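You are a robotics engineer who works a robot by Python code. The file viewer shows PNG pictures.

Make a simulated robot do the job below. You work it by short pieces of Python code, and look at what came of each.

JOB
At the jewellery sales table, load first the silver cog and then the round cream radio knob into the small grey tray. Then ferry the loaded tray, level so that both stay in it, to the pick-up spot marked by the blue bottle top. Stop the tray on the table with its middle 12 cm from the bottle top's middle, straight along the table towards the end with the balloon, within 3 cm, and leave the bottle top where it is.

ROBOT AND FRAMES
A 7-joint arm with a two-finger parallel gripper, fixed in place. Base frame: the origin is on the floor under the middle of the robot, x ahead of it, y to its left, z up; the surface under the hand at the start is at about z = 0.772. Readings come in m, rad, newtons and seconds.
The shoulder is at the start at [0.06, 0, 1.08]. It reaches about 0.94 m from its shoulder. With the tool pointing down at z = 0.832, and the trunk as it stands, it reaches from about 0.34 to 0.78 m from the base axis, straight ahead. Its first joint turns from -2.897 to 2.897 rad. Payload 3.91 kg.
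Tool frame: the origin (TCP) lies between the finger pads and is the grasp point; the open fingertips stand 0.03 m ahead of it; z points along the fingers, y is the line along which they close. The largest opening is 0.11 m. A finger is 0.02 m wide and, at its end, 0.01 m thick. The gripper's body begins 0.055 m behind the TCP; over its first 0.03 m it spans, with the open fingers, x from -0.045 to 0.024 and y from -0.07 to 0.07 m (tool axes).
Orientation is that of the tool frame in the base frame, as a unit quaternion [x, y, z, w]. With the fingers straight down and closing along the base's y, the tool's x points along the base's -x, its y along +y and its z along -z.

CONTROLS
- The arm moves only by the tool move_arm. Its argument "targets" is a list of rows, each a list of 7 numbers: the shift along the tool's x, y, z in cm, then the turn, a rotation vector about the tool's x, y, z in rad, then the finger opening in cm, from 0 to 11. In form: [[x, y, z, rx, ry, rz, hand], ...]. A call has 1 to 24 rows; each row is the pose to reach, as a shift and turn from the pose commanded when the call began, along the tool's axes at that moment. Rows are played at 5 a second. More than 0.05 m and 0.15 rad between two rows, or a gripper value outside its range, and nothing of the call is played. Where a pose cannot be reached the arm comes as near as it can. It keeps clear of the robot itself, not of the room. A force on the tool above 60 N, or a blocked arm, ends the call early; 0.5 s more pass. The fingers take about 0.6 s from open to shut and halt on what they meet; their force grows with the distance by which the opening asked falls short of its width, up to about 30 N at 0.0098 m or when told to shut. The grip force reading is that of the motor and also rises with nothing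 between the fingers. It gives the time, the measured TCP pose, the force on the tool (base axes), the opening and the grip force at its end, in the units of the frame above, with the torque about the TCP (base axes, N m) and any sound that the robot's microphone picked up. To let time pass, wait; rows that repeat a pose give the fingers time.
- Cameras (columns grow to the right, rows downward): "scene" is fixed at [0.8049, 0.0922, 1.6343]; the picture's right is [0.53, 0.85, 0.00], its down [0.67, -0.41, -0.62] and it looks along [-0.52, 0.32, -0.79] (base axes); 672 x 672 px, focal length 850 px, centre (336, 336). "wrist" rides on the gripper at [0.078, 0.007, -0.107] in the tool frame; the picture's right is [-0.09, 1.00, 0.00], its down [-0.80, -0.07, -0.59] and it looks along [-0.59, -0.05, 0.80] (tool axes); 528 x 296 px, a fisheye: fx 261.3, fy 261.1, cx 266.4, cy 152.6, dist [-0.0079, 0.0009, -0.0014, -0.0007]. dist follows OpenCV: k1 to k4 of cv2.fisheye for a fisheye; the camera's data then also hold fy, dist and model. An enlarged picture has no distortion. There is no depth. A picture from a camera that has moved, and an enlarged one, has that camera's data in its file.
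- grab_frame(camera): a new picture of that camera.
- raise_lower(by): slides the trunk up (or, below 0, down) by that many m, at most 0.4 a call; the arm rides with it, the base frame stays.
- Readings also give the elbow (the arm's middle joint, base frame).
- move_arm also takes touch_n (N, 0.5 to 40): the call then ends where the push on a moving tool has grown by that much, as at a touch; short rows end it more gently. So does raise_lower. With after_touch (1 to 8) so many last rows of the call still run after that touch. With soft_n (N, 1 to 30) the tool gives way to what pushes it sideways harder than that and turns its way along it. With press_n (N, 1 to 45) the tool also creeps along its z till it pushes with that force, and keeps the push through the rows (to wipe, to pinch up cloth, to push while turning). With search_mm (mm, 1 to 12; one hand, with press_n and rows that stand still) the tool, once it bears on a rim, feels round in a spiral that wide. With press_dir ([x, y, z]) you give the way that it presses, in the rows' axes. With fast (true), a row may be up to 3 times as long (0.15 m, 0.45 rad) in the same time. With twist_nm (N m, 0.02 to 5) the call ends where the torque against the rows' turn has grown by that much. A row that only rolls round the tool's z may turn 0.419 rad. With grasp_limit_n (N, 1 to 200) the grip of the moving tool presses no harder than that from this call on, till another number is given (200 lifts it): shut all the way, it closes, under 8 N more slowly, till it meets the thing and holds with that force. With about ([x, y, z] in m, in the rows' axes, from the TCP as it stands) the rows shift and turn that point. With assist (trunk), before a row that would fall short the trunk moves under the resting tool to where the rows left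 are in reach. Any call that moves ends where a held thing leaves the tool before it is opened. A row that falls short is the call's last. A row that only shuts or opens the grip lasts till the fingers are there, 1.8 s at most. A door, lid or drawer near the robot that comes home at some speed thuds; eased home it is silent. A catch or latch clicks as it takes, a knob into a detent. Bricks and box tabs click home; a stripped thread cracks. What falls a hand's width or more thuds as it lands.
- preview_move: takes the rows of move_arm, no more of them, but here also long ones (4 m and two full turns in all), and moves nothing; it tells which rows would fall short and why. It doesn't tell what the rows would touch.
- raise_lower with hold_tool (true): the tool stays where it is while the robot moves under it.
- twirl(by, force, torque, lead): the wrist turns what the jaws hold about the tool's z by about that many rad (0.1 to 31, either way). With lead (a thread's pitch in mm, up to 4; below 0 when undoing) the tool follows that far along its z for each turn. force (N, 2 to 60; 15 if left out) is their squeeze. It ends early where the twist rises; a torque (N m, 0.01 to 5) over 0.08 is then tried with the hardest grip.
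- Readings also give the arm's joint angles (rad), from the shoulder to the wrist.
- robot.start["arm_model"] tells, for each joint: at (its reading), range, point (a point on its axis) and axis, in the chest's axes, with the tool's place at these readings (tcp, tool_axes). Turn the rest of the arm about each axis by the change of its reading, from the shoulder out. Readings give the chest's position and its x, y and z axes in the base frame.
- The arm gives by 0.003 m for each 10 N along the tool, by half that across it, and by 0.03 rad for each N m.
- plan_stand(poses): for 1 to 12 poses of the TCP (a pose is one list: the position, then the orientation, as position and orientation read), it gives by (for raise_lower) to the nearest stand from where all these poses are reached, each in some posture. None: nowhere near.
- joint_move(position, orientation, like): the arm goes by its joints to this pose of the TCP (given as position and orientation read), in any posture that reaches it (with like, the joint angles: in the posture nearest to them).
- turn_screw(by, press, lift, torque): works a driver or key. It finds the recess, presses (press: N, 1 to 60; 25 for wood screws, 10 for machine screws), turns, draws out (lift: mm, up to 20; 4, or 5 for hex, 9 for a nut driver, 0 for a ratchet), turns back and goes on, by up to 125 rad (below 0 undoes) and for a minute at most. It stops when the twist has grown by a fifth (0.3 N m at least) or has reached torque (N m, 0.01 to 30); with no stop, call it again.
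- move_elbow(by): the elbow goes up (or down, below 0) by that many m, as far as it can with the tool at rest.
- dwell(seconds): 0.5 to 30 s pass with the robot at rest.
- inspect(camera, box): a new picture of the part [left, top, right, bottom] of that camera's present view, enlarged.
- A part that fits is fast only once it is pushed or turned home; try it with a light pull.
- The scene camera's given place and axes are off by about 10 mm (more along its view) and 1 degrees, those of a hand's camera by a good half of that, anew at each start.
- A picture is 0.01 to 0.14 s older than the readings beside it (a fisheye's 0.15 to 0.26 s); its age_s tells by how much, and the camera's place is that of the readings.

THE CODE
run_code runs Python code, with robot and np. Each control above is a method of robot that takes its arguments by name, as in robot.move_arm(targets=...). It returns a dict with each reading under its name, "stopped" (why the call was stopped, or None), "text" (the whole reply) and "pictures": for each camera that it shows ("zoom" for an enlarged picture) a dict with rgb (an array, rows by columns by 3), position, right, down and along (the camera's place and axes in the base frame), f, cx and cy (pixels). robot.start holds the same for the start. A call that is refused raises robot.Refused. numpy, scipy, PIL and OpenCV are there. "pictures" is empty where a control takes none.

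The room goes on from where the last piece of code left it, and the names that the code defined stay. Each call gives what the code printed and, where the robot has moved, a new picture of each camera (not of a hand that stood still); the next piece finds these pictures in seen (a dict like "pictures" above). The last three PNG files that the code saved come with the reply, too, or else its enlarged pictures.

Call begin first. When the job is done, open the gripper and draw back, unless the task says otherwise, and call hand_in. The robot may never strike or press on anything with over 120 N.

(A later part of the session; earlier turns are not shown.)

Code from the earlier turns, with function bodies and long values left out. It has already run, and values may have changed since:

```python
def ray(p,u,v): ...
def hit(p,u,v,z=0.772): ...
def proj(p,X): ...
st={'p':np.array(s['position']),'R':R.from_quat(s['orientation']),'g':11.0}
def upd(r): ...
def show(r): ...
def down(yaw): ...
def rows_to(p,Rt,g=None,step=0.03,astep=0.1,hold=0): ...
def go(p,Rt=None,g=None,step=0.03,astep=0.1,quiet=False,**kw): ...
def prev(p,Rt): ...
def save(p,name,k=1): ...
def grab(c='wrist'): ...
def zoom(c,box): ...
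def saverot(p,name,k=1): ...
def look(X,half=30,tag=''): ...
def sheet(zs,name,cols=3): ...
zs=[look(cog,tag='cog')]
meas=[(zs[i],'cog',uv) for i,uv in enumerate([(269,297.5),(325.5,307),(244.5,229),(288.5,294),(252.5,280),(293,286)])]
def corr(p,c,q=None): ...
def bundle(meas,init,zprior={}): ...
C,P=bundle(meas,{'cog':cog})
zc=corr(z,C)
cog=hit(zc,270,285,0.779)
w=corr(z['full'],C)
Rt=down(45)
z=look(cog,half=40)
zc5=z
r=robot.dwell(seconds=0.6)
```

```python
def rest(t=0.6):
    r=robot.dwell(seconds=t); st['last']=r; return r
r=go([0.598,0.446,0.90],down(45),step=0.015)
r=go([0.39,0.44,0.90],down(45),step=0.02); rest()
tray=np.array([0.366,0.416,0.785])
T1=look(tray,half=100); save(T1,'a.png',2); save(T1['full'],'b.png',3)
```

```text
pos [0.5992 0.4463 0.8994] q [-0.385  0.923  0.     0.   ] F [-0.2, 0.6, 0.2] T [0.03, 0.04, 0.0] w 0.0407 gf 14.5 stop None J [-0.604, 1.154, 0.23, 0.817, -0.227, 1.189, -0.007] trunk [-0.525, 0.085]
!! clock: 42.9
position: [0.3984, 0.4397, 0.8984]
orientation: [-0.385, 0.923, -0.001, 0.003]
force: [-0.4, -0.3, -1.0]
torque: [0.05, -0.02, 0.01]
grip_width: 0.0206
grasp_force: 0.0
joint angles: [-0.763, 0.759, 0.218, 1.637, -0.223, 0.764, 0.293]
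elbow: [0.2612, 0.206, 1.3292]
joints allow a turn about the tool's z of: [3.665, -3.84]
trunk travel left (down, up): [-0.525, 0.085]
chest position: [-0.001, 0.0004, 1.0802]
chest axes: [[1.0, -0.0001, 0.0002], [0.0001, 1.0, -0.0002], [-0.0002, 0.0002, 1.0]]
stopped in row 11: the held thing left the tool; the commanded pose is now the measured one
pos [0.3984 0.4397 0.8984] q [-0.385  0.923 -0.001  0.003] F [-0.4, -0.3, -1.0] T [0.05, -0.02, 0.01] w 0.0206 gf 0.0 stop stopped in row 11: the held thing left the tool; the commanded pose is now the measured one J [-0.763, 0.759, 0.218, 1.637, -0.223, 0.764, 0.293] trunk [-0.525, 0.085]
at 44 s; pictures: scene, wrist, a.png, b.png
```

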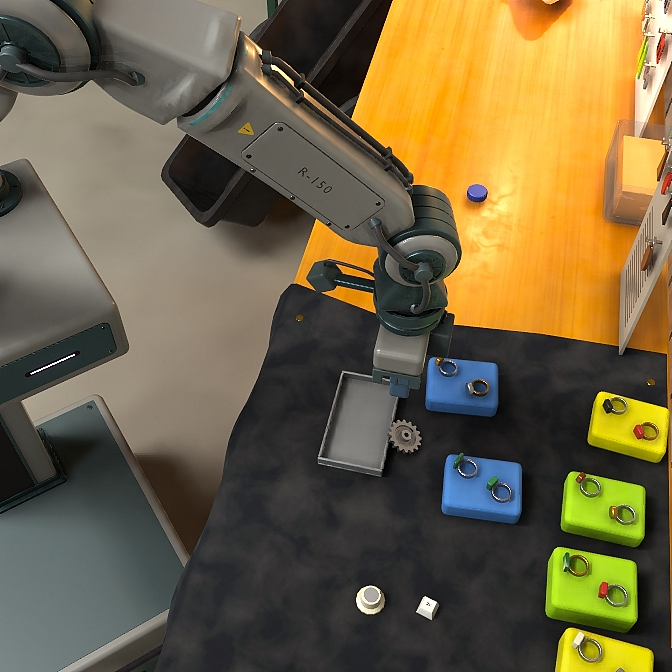

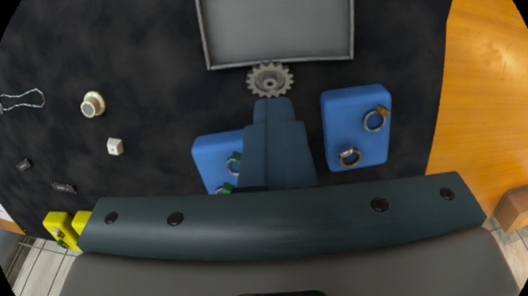

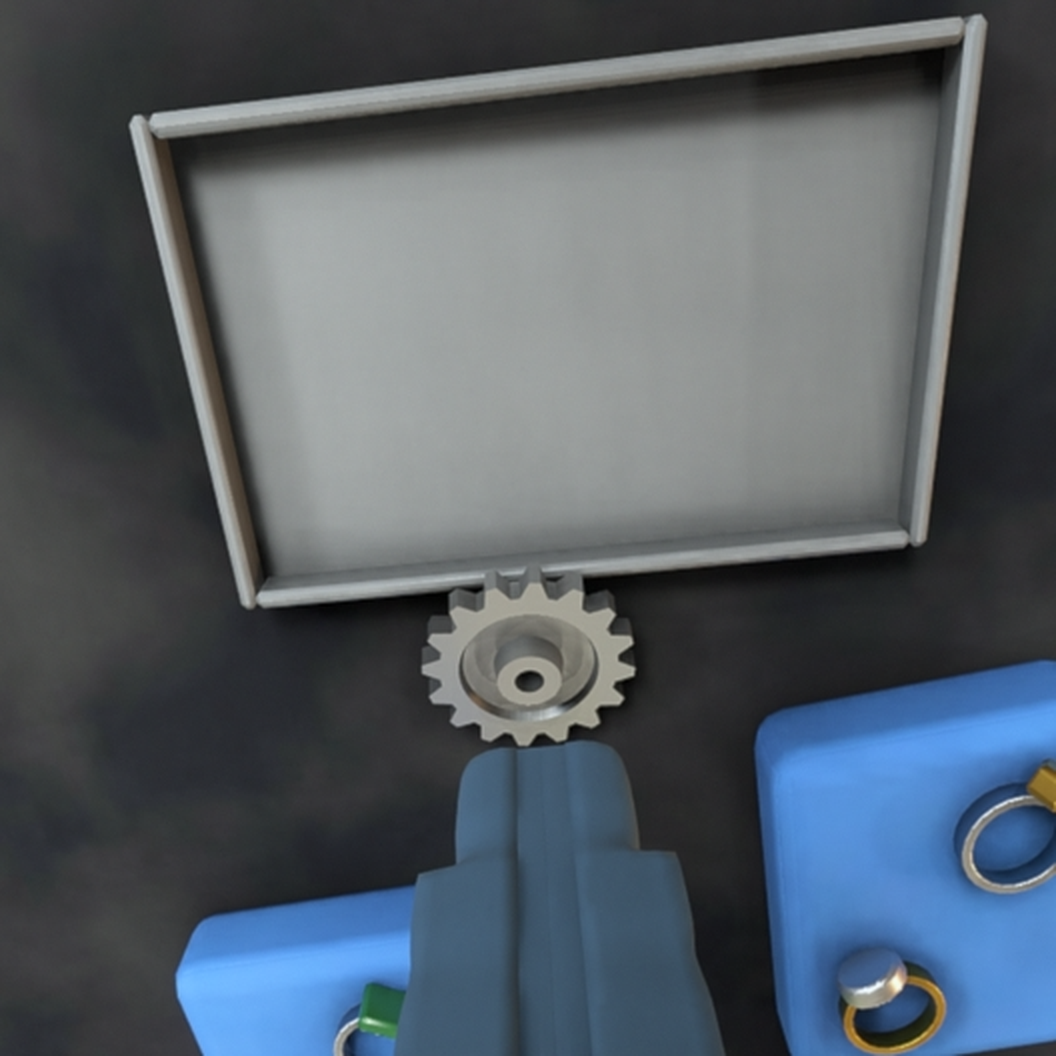

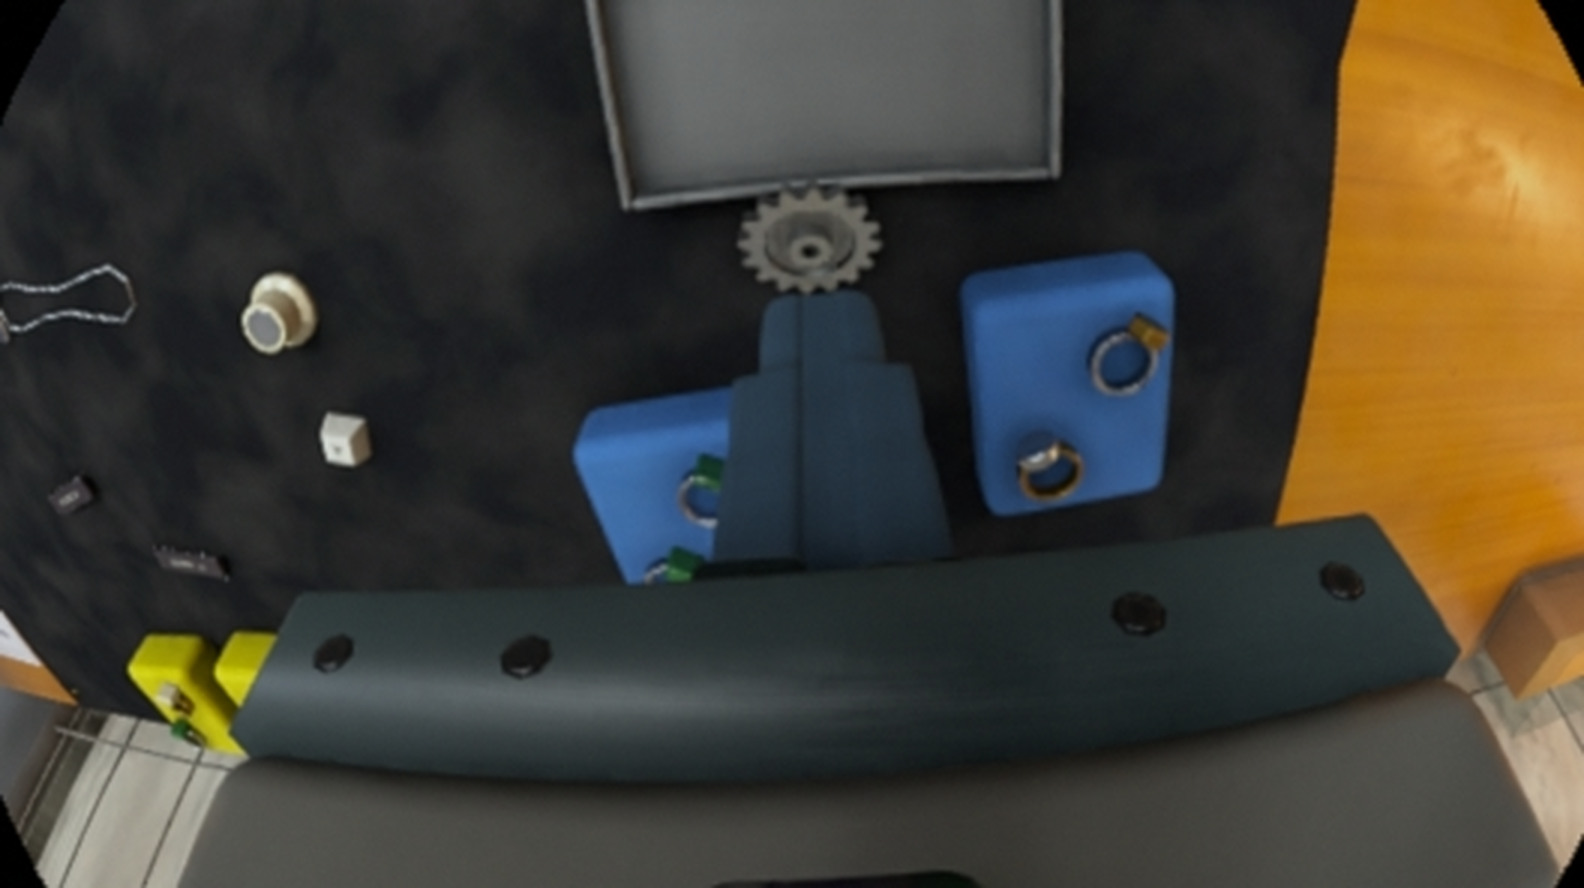

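```python
r=go(st['p'],down(45),g=9.0); rest()
cg=hit(corr(T1,C),264,340,0.783); print(cg)
A=[look(cg,half=35)]
go([cg[0]+0.035,cg[1]-0.035,0.88],down(45)); rest(); A.append(look(cg,half=35))
go([cg[0]-0.035,cg[1]+0.035,0.88],down(45)); rest(); A.append(look(cg,half=35))
go([cg[0]-0.02,cg[1]-0.0,0.88],down(110)); rest(); A.append(look(cg,half=35))
go([cg[0]-0.0,cg[1]-0.02,0.88],down(-20)); rest(); A.append(look(cg,half=35))
go([cg[0]-0.05,cg[1]-0.05,0.88],down(45)); rest(); A.append(look(cg,half=35))
T2=look(tray,half=100)
sheet(A,'a.png'); save(T2,'b.png',2)
save(zoom('scene',[370,400,440,470]),'c.png')
```

```text
pos [0.4008 0.4406 0.899 ] q [-0.38   0.925  0.001  0.001] F [-0.9, 1.1, 0.7] T [0.0, 0.01, 0.0] w 0.0898 gf 0.1 stop None J [-0.757, 0.761, 0.222, 1.632, -0.215, 0.768, 0.293] trunk [-0.525, 0.085]
[0.4126 0.4506 0.783 ]
pos [0.4483 0.414  0.8805] q [-0.381  0.925  0.002  0.001] F [0.2, -0.2, 0.1] T [-0.02, -0.03, 0.0] w 0.0898 gf 0.1 stop None J [-0.667, 0.82, 0.218, 1.581, -0.222, 0.764, 0.197] trunk [-0.525, 0.085]
pos [0.3772 0.4864 0.8804] q [-0.381  0.925  0.     0.001] F [0.8, -1.1, 0.2] T [-0.02, 0.01, 0.01] w 0.0898 gf 0.0 stop None J [-0.853, 0.843, 0.209, 1.525, -0.216, 0.792, 0.365] trunk [-0.525, 0.085]
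pos [0.3932 0.4495 0.882 ] q [ 0.818 -0.575 -0.001  0.   ] F [-0.4, -0.4, -0.3] T [-0.01, -0.02, 0.0] w 0.0898 gf 0.1 stop None J [-0.609, 0.848, 0.475, 1.614, -0.494, 0.801, -0.621] trunk [-0.525, 0.085]
pos [0.4137 0.431  0.8805] q [0.175 0.985 0.001 0.   ] F [0.5, 0.4, 0.9] T [0.02, 0.0, 0.03] w 0.0898 gf 0.1 stop None J [-0.937, 0.787, -0.079, 1.628, 0.086, 0.728, 1.171] trunk [-0.525, 0.085]
pos [0.3632 0.4005 0.8799] q [-0.385  0.923  0.    -0.001] F [-0.5, -0.2, -0.4] T [0.01, 0.03, 0.02] w 0.0898 gf 0.0 stop None J [-0.773, 0.696, 0.197, 1.841, -0.22, 0.625, 0.316] trunk [-0.525, 0.085]
cell 528 528
at 61 s; pictures: scene, wrist, a.png, b.png, c.png
```

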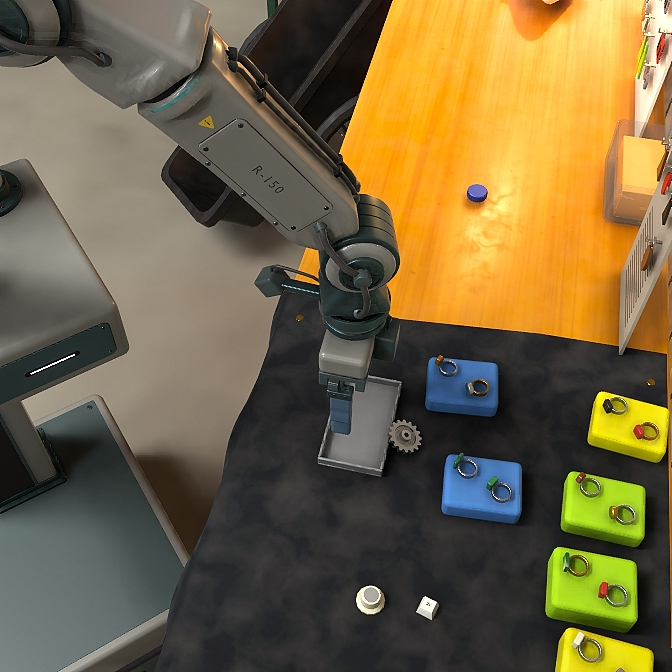

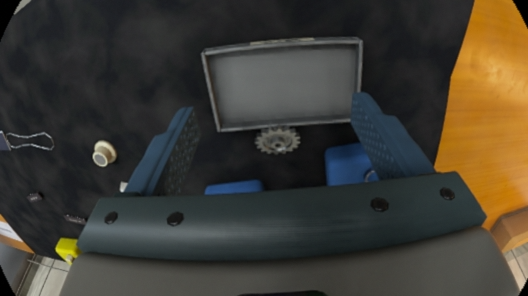

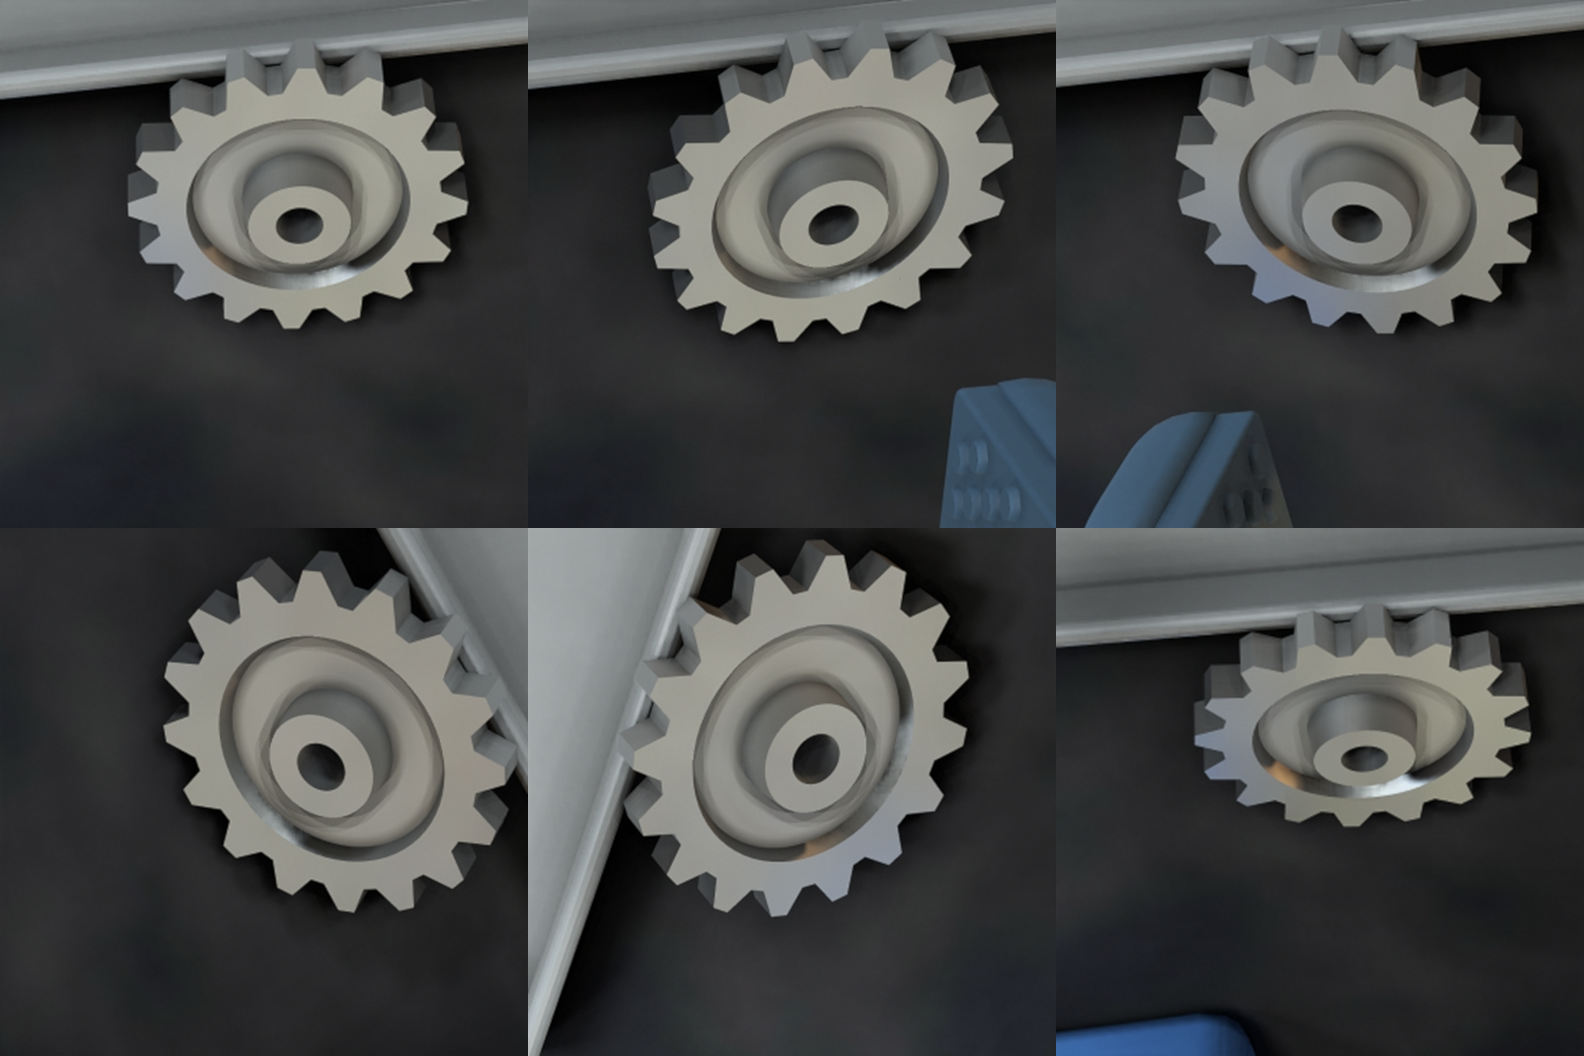

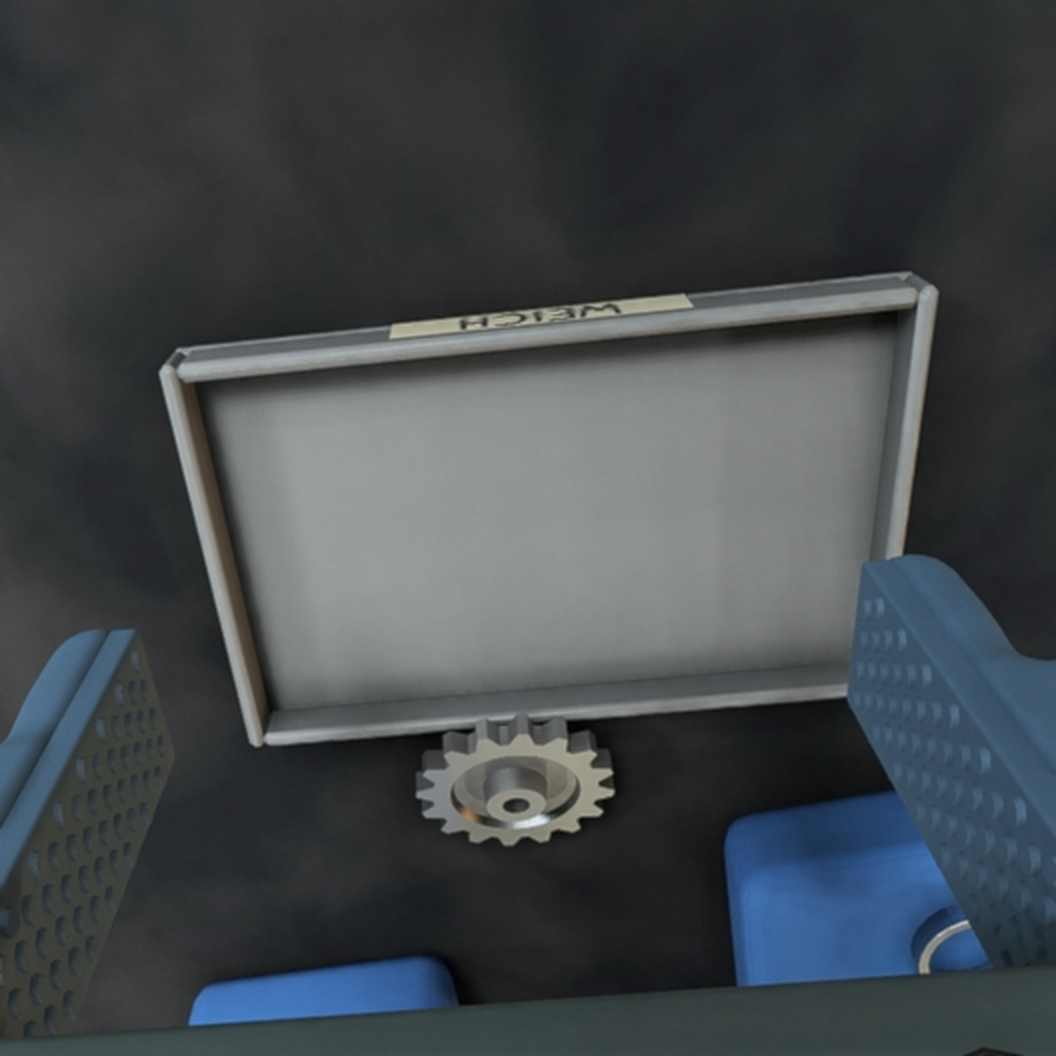

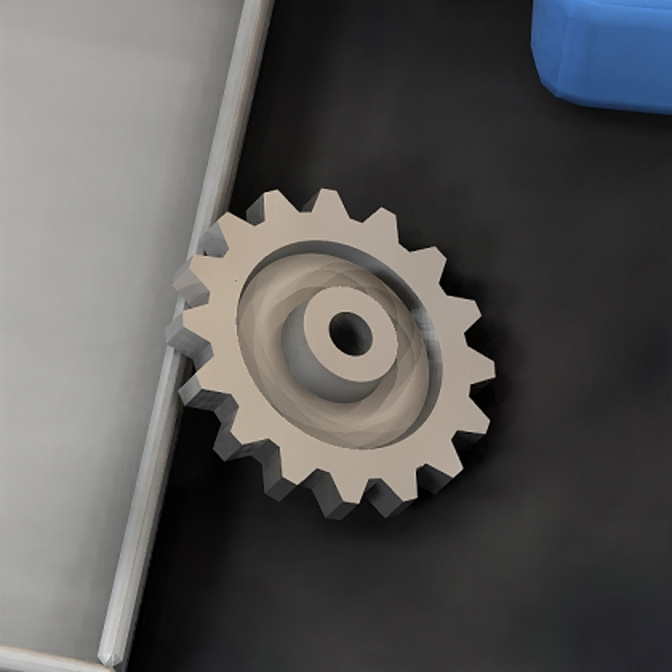

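```python
m2=[m for m in meas if m[0] is not zs[5]][-1:]+[(zc5,'cog',(300.5,223))]
m2+=[(A[i],'hub',uv) for i,uv in enumerate([(299,226),(305.5,224.5),(301,223.5),(321,239),(288,231),(308.5,231)])]
for n,l in dict(top=[(303,69),(348,49),(275,55),(317,110)],bot=[(292,328),(258,341),(329,333),(296,298)],lef=[(128,209),(125,205),(125,207),(139,210)],rig=[(467,206),(474,206),(480,205),(474,208)]).items():
    m2+=[(A[i],n,uv) for i,uv in zip([0,1,2,5],l)]
for n,l in dict(TL=[(137,120),(167,371)],TR=[(979,19),(931,291)],BL=[(249,604),(256,743)]).items():
    m2+=[(z_,n,(uv[0]/2,uv[1]/2)) for z_,uv in zip([T1,T2],l)]
init={n:cg.copy() for n in['hub','top','bot','lef','rig','TL','TR','BL']}; init['cog']=cog
C,P=bundle(m2,init)
cen=(P['top']+P['bot']+P['lef']+P['rig'])/4; nrm=np.cross(P['rig']-P['lef'],P['top']-P['bot']); nrm/=np.linalg.norm(nrm); nrm*=np.sign(nrm[2])
print(cen,nrm,np.degrees(np.arccos(nrm[2])),np.linalg.norm(P['rig']-P['lef']),np.linalg.norm(P['top']-P['bot']),(P['hub']-cen)@nrm)
d=P['rig']-P['lef'];print(d,np.degrees(np.arctan2(d[1],d[0])))
TC=np.array([hit(corr(T1,C),u/2,v/2,0.787) for u,v in[(137,120),(979,19),(919,543),(249,604)]]);print(TC,TC.mean(0))
for i in range(4): d=TC[(i+1)%4]-TC[i];print(np.linalg.norm(d),np.degrees(np.arctan2(d[1],d[0])))
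```

```text
c [-0.0036  0.0044  0.0081  0.0017 -0.0026  0.0008] [0.0014 0.0011 0.0012 0.0068 0.0071 0.004 ]
res [-0.1  0.1  0.1 -0.1  0.5 -0.   0.5 -0.3  0.   0.8 -0.4 -0.9 -0.4 -0.7
 -0.5  0.4  0.5 -0.2  0.1 -0.3 -0.2  0.7 -0.5 -0.2  0.3 -0.1  0.1 -0.5
  0.2  0.6 -0.7  0.1  0.3 -0.3  0.2 -0.2  0.1  0.4 -0.7  0.1  0.4 -0.1
  0.1 -0.4  0.2  0.5 -0.6  0.   0.2 -0.  -0.2  0.   0.3 -0.  -0.3  0.
  0.  -0.  -0.   0.   0.5 -0.9  0.7  0.7 -0.4 -0.  -0.8  1.3 -0.7  0.9
  1.6  0.2 -0.3  0.1]
hub [0.4108 0.4495 0.7864] [0.0006 0.0006 0.002 ]
top [0.3952 0.4369 0.7894] [0.0008 0.0008 0.0023]
bot [0.4257 0.4606 0.7747] [0.0011 0.0011 0.0026]
lef [0.4235 0.4323 0.7831] [0.001  0.0009 0.0024]
rig [0.397  0.465  0.7815] [0.0009 0.001  0.0024]
TL [0.3846 0.3473 0.7787] [0.0013 0.001  0.0042]
TR [0.2929 0.4374 0.7782] [0.0011 0.0014 0.004 ]
BL [0.4379 0.401  0.7775] [0.0026 0.0011 0.0052]
cog [0.6086 0.4556 0.7455] [0.0112 0.0101 0.0364]
[0.4104 0.4487 0.7822] [0.2548 0.2506 0.9339] 20.941773716444725 0.04203011313090549 0.041299195960324976 0.004231727410727873
[-0.0264  0.0327 -0.0016] 128.97846264357088
[[0.3833 0.3489 0.787 ]
 [0.2952 0.4356 0.787 ]
 [0.3462 0.4876 0.787 ]
 [0.4341 0.4007 0.787 ]] [0.3647 0.4182 0.787 ]
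0.1235825340739873 135.50378934105436
0.07286860124995093 45.55230054998481
0.12356926852140042 -44.650748280697904
0.07253532490165496 -134.43664302936233
at 61 s; pictures: none, as the robot has not moved
```

```python
cg=np.array([0.4098,0.4481])+0.001*np.array([0.702,0.712])
YC=49
go([cg[0],cg[1],0.86],down(YC),g=5.8); 
go([cg[0],cg[1],0.828],down(YC),step=0.01); r=rest(); show(r)
w=corr(grab(),C); save(w,'a.png',3)
print(proj(w,P['hub'])*3)
```

```text
pos [0.4115 0.4505 0.8597] q [-0.415  0.91   0.     0.   ] F [0.0, 1.1, -0.1] T [-0.01, -0.01, -0.02] w 0.0649 gf 0.0 stop None J [-0.763, 0.86, 0.211, 1.567, -0.239, 0.738, 0.225] trunk [-0.525, 0.085]
pos [0.4117 0.4482 0.829 ] q [-0.415  0.91  -0.001 -0.002] F [0.7, -0.6, 0.0] T [-0.02, -0.03, 0.0] w 0.0581 gf 0.1 stop None J [-0.773, 0.918, 0.199, 1.56, -0.248, 0.691, 0.232] trunk [-0.525, 0.085]
pos [0.4116 0.4482 0.8291] q [-0.415  0.91  -0.001 -0.002] F [-0.1, 0.1, 0.6] T [-0.01, 0.0, 0.01] w 0.0581 gf 0.1 stop None J [-0.773, 0.918, 0.199, 1.56, -0.248, 0.691, 0.232] trunk [-0.525, 0.085]
[824.0809 305.2644]
at 64 s; pictures: scene, wrist, a.png
```

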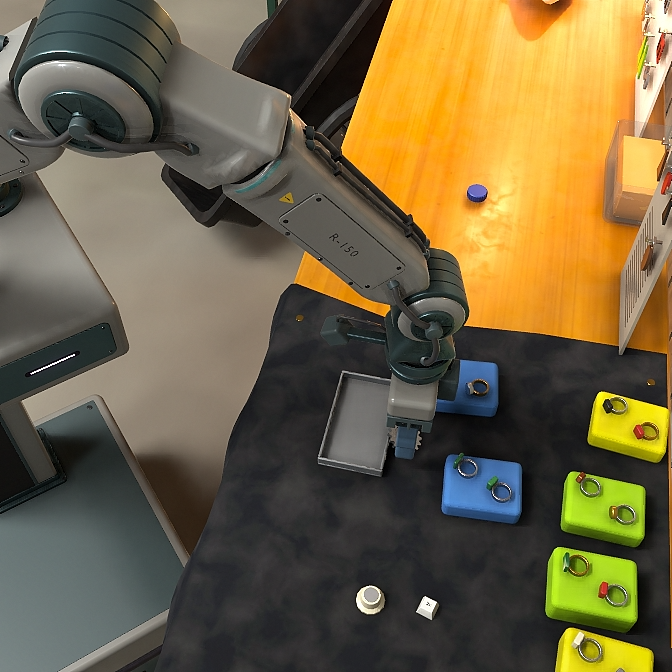

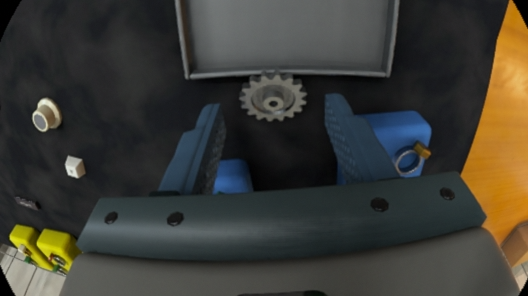

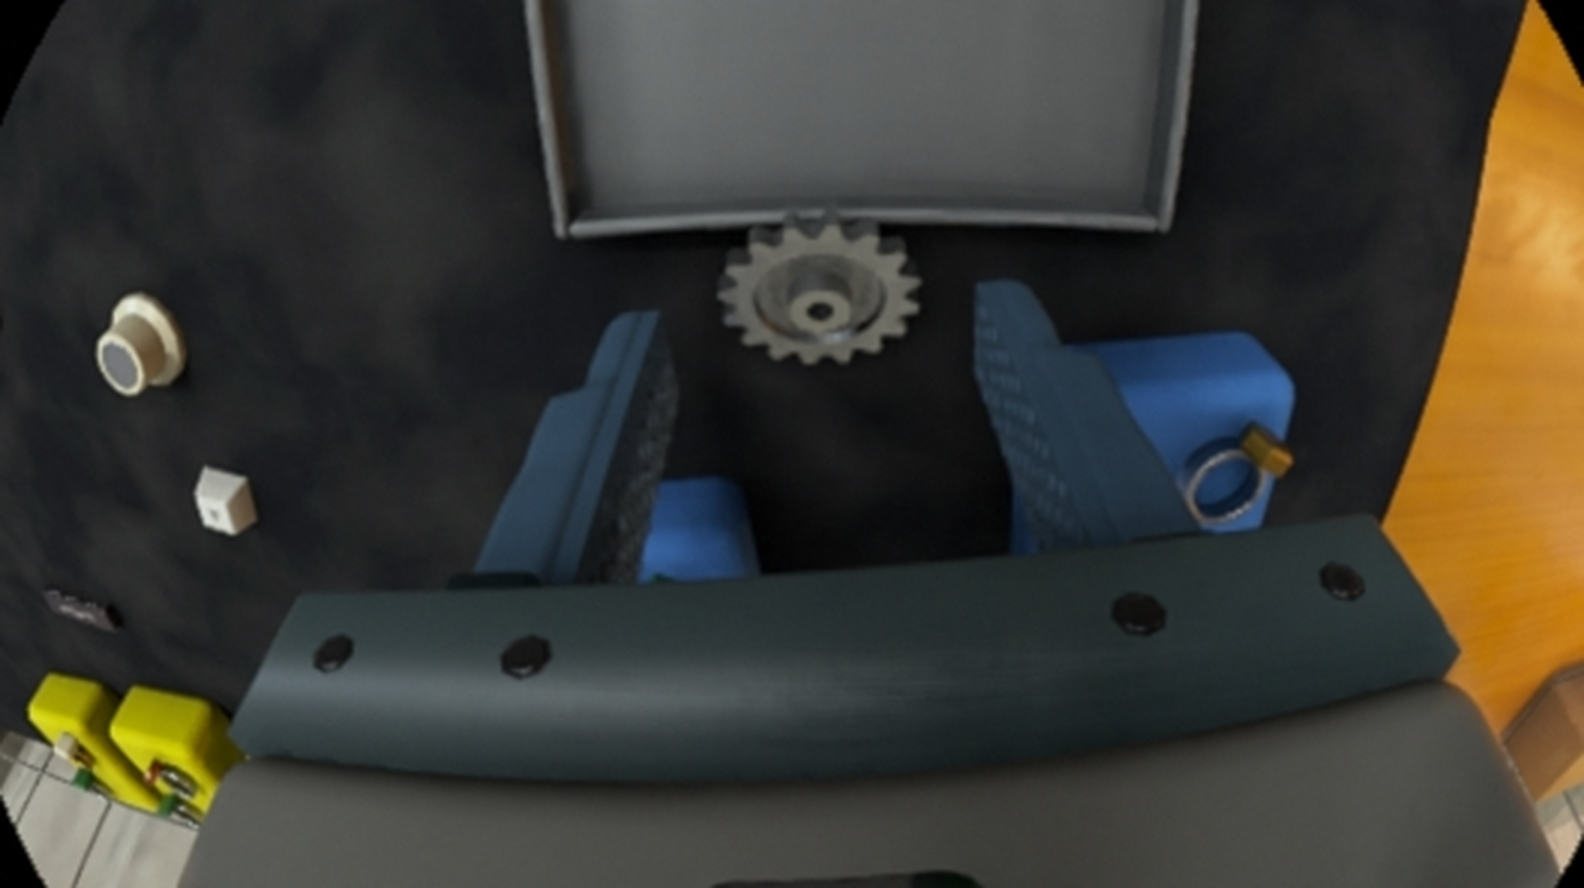

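```python
go([cg[0]-0.0005,cg[1],0.8025],down(YC),g=5.4,step=0.003,touch_n=3); r=rest(); show(r)
w=corr(grab(),C); save(w,'a.png',3)
```

```text
pos [0.4117 0.4507 0.8051] q [-0.415  0.91  -0.001 -0.002] F [0.9, 0.8, 0.3] T [0.0, 0.01, -0.01] w 0.054 gf 0.0 stop None J [-0.78, 0.967, 0.188, 1.548, -0.255, 0.654, 0.237] trunk [-0.525, 0.085]
pos [0.4117 0.4507 0.8052] q [-0.415  0.91  -0.001 -0.002] F [0.4, 0.2, 0.1] T [-0.02, 0.0, 0.02] w 0.054 gf 0.0 stop None J [-0.78, 0.967, 0.188, 1.548, -0.255, 0.654, 0.237] trunk [-0.525, 0.085]
at 67 s; pictures: scene, wrist, a.png
```

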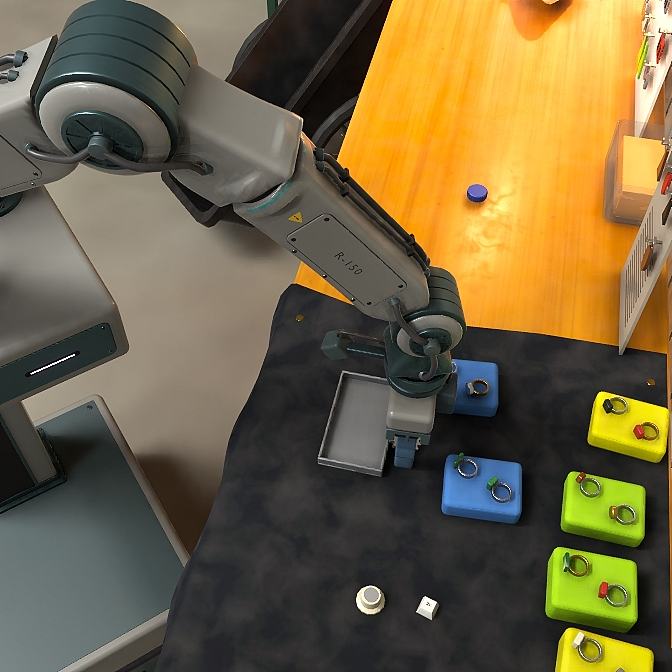

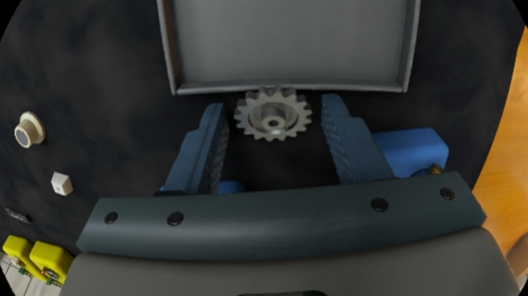

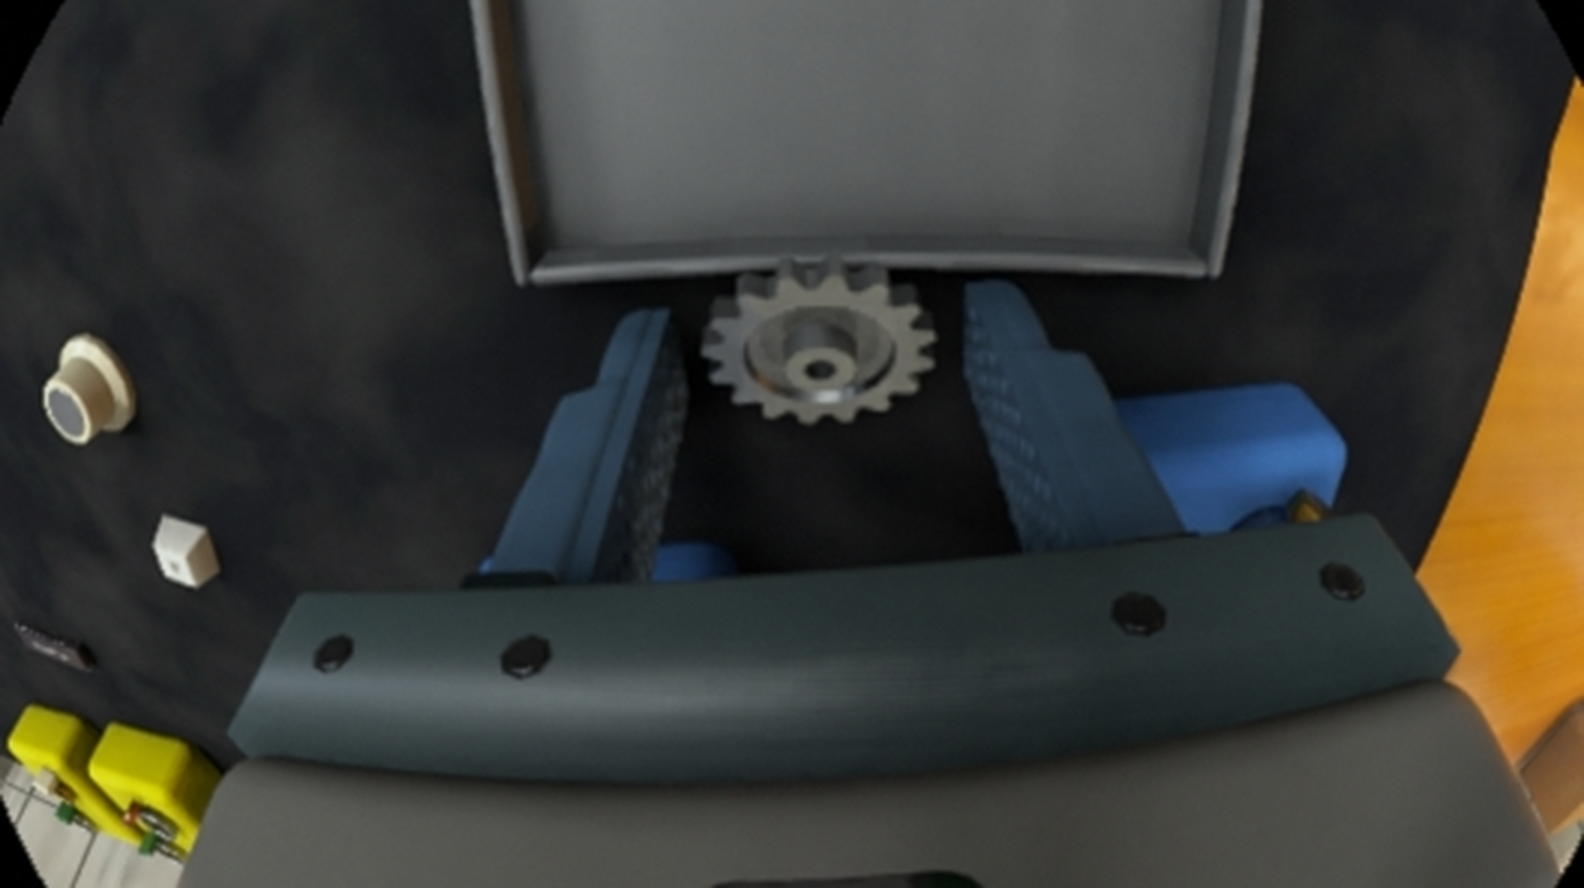

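```python
upd(st['last'])
go([0.4106,0.4492,0.8028],down(YC),step=0.002,touch_n=3); r=rest(); show(r)
r=robot.move_arm(targets=[[0,0,0,0,0,0,0.0]]*3,grasp_limit_n=20); show(r); upd(r); st['g']=0.0
r=go(st['p']+[0,0,0.006],step=0.003); r=rest(2.0); show(r)
save(grab(),'a.png',3)
```

```text
pos [0.4095 0.4479 0.8016] q [-0.415  0.91   0.001  0.001] F [-0.2, -0.2, 1.0] T [-0.04, -0.03, -0.01] w 0.054 gf 0.0 stop None J [-0.782, 0.965, 0.185, 1.56, -0.258, 0.637, 0.241] trunk [-0.525, 0.085]
pos [0.4095 0.4479 0.8016] q [-0.415  0.91   0.001  0.001] F [0.6, -0.3, 2.2] T [0.0, -0.04, -0.02] w 0.054 gf 0.0 stop None J [-0.782, 0.965, 0.185, 1.56, -0.258, 0.637, 0.241] trunk [-0.525, 0.085]
pos [0.409  0.4476 0.8016] q [-0.415  0.91   0.001  0.001] F [0.4, 0.1, 3.5] T [-0.03, 0.01, 0.04] w 0.0403 gf 17.3 stop None J [-0.782, 0.965, 0.185, 1.56, -0.257, 0.639, 0.241] trunk [-0.525, 0.085]
pos [0.4108 0.4482 0.8068] q [-0.415  0.91   0.001  0.001] F [0.3, -0.6, 0.1] T [0.0, 0.01, 0.03] w 0.0403 gf 17.8 stop None J [-0.78, 0.955, 0.187, 1.562, -0.257, 0.644, 0.239] trunk [-0.525, 0.085]
pos [0.4107 0.4483 0.8068] q [-0.415  0.91   0.001  0.001] F [-1.3, -0.1, -0.2] T [0.0, 0.0, 0.01] w 0.0403 gf 17.7 stop None J [-0.78, 0.955, 0.187, 1.562, -0.257, 0.644, 0.239] trunk [-0.525, 0.085]
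at 73 s; pictures: scene, wrist, a.png
```

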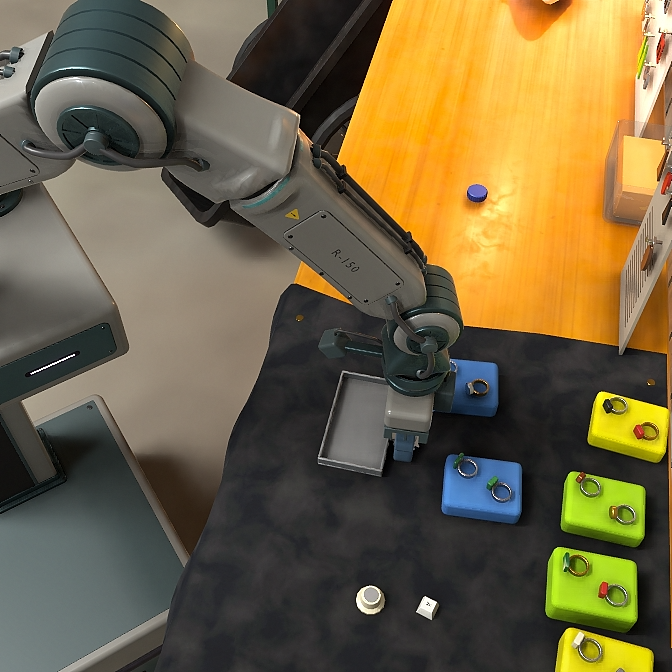

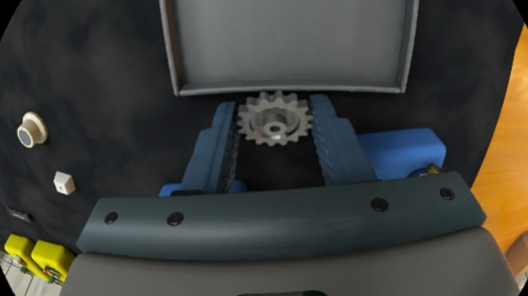

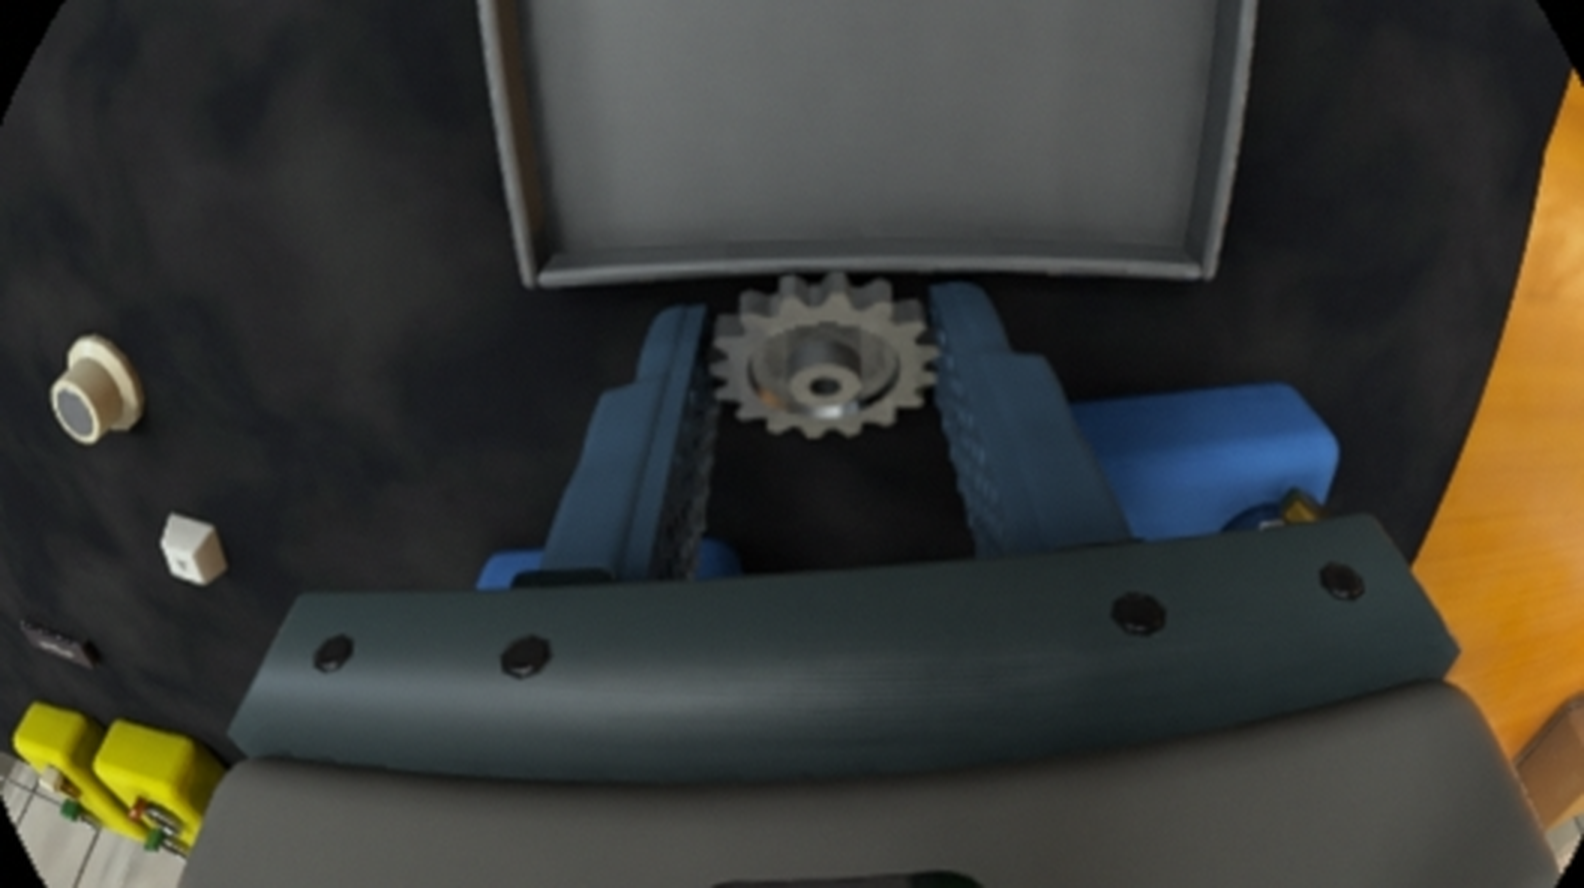

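```python
tc=np.array([0.3647,0.4182]); ua=np.array([np.cos(np.radians(135.4)),np.sin(np.radians(135.4))]); ub=np.array([ua[1],-ua[0]])
pc=tc+0.017*ua
r=go([st['p'][0],st['p'][1],0.826],step=0.005)
assert not r['stopped']
r=go([pc[0],pc[1],0.826],down(46),step=0.008)
assert not r['stopped']
r=go([pc[0],pc[1],0.812],down(46),step=0.004,touch_n=3); r=rest(); show(r)
save(grab(),'a.png',3)
```

```text
pos [0.41   0.4491 0.8261] q [-0.415  0.91   0.001  0.001] F [0.0, 0.4, 0.4] T [0.02, -0.01, 0.03] w 0.0403 gf 17.6 stop None J [-0.775, 0.92, 0.194, 1.571, -0.25, 0.674, 0.236] trunk [-0.525, 0.085]
pos [0.3537 0.4305 0.8243] q [-0.392  0.92   0.001  0.003] F [0.1, -0.6, 0.0] T [0.03, -0.05, 0.0] w 0.0403 gf 17.5 stop None J [-0.852, 0.838, 0.164, 1.763, -0.236, 0.555, 0.358] trunk [-0.525, 0.085]
pos [0.3532 0.431  0.8128] q [-0.392  0.92   0.001  0.003] F [0.3, -0.1, 0.9] T [-0.01, -0.04, 0.04] w 0.0403 gf 17.2 stop None J [-0.857, 0.86, 0.159, 1.763, -0.239, 0.532, 0.363] trunk [-0.525, 0.085]
pos [0.3532 0.4312 0.8127] q [-0.392  0.92   0.001  0.003] F [0.0, -0.8, 0.5] T [0.01, 0.01, -0.03] w 0.0403 gf 17.6 stop None J [-0.857, 0.862, 0.157, 1.761, -0.239, 0.532, 0.363] trunk [-0.525, 0.085]
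at 78 s; pictures: scene, wrist, a.png
```

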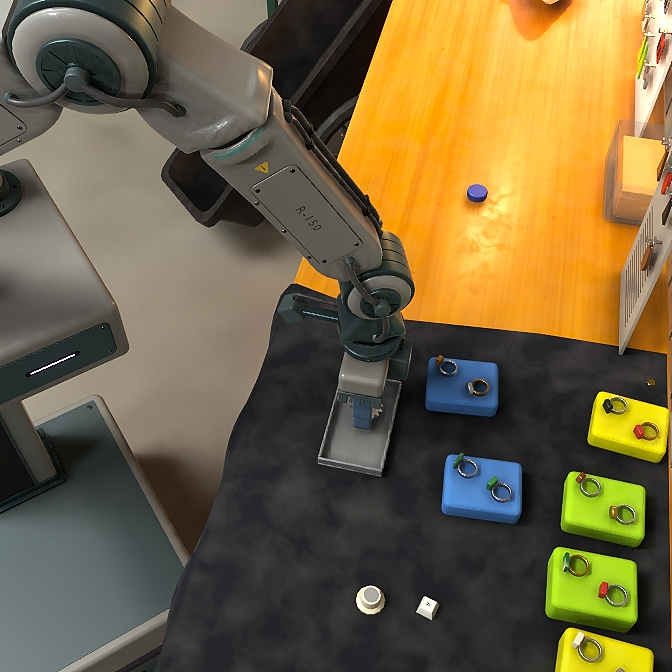

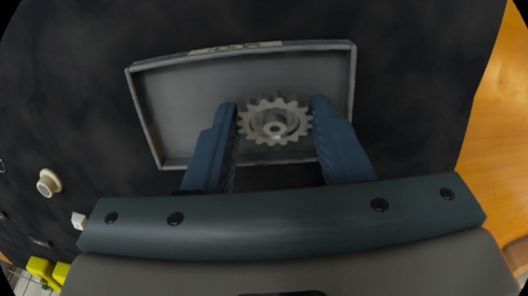

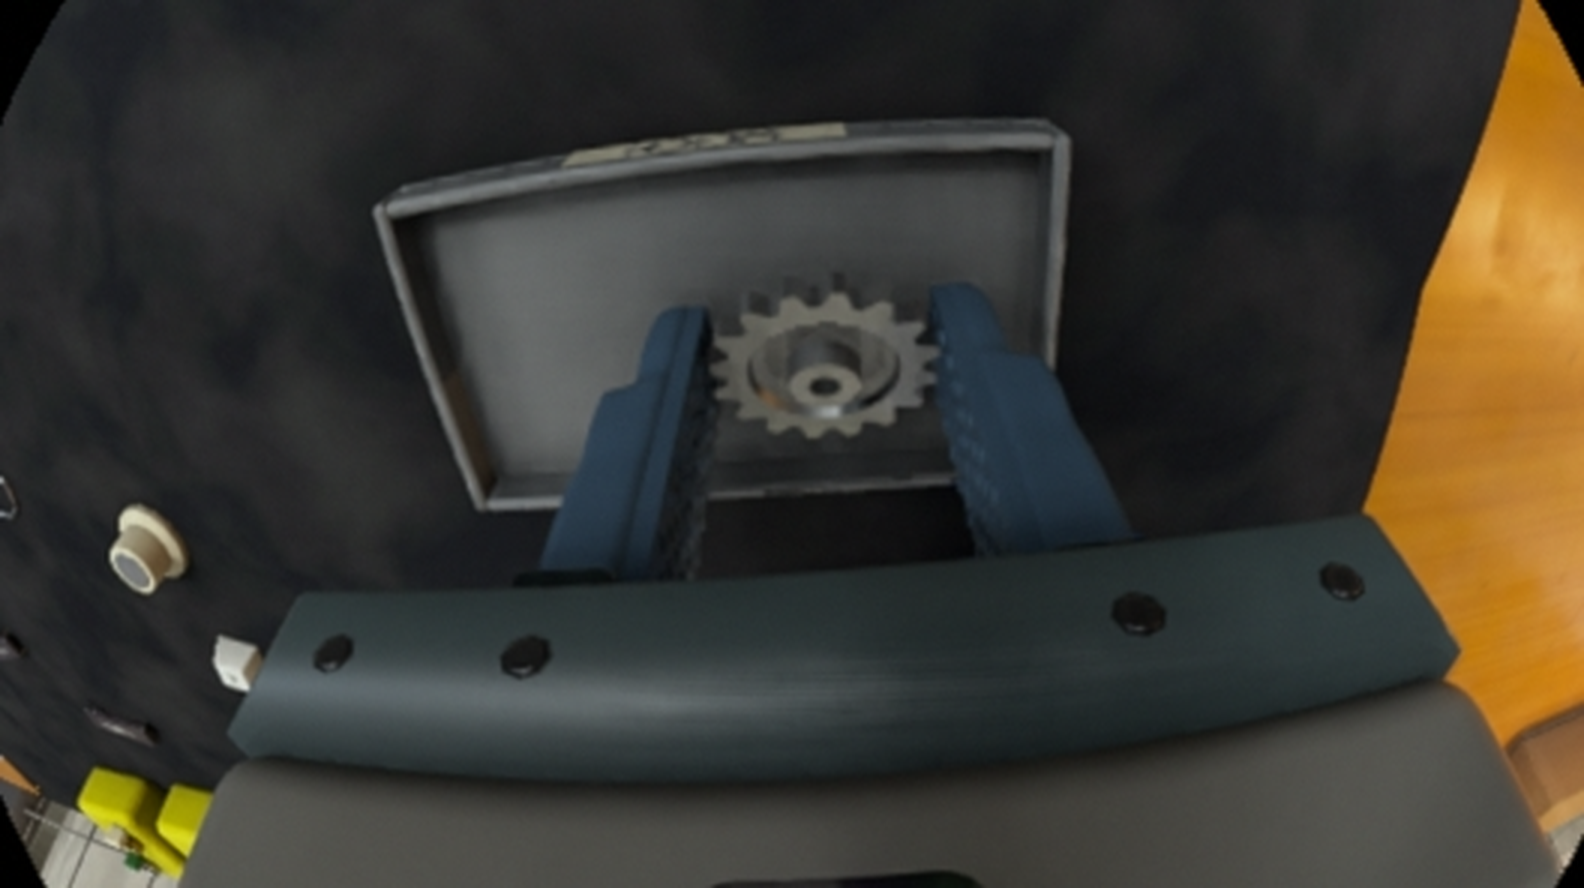

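```python
r=go([pc[0],pc[1],0.8015],down(46),step=0.0015,touch_n=2.5,quiet=True); show(r)
if r['force'][2]>1.5:
    r=robot.move_arm(targets=[[0,0,-0.05,0,0,0,0]]); show(r)
r=robot.move_arm(targets=[[0,0,0,0,0,0,4.8]]*4); show(r); upd(r); st['g']=4.8
save(grab(),'a.png',2)
r=go(st['p']+[0,0,0.03],step=0.006)
r=go(st['p']+[0,0,0.04],step=0.02); rest()
save(grab(),'b.png',3)
```

```text
!! clock: 79.6
position: [0.3539, 0.4306, 0.8041]
orientation: [-0.392, 0.92, 0.001, 0.002]
force: [0.4, -1.0, 0.3]
torque: [-0.01, 0.01, 0.05]
grip_width: 0.0403
grasp_force: 17.5
joint angles: [-0.857, 0.876, 0.155, 1.758, -0.241, 0.522, 0.363]
elbow: [0.2619, 0.2412, 1.2933]
joints allow a turn about the tool's z of: [3.665, -4.014]
trunk travel left (down, up): [-0.525, 0.085]
chest position: [-0.0009, 0.0004, 1.0802]
chest axes: [[1.0, 0.0, 0.0], [0.0, 1.0, -0.0002], [0.0, 0.0002, 1.0]]
stopped in row 7: the force on the tool changed by as much as was asked; the commanded pose now lies on the row's line, as far along as the tool got
pos [0.3539 0.4306 0.8041] q [-0.392  0.92   0.001  0.002] F [0.4, -1.0, 0.3] T [-0.01, 0.01, 0.05] w 0.0403 gf 17.5 stop stopped in row 7: the force on the tool changed by as much as was asked; the commanded pose now lies on the row's line, as far along as the tool got J [-0.857, 0.876, 0.155, 1.758, -0.241, 0.522, 0.363] trunk [-0.525, 0.085]
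pos [0.3514 0.4299 0.8047] q [-0.392  0.92   0.001  0.002] F [-0.2, -0.4, 1.1] T [0.0, -0.03, -0.01] w 0.0482 gf 0.0 stop None J [-0.857, 0.874, 0.155, 1.761, -0.241, 0.52, 0.363] trunk [-0.525, 0.085]
pos [0.3538 0.4293 0.8353] q [-0.392  0.92   0.001  0.002] F [-0.1, -0.7, -0.3] T [-0.01, 0.05, -0.02] w 0.0482 gf 0.1 stop None J [-0.845, 0.813, 0.169, 1.77, -0.23, 0.574, 0.351] trunk [-0.525, 0.085]
pos [0.3536 0.4292 0.8743] q [-0.392  0.92   0.001  0.002] F [0.1, 0.1, -0.4] T [0.0, 0.0, -0.01] w 0.0482 gf 0.1 stop None J [-0.833, 0.735, 0.188, 1.777, -0.213, 0.644, 0.339] trunk [-0.525, 0.085]
at 84 s; pictures: scene, wrist, a.png, b.png
```

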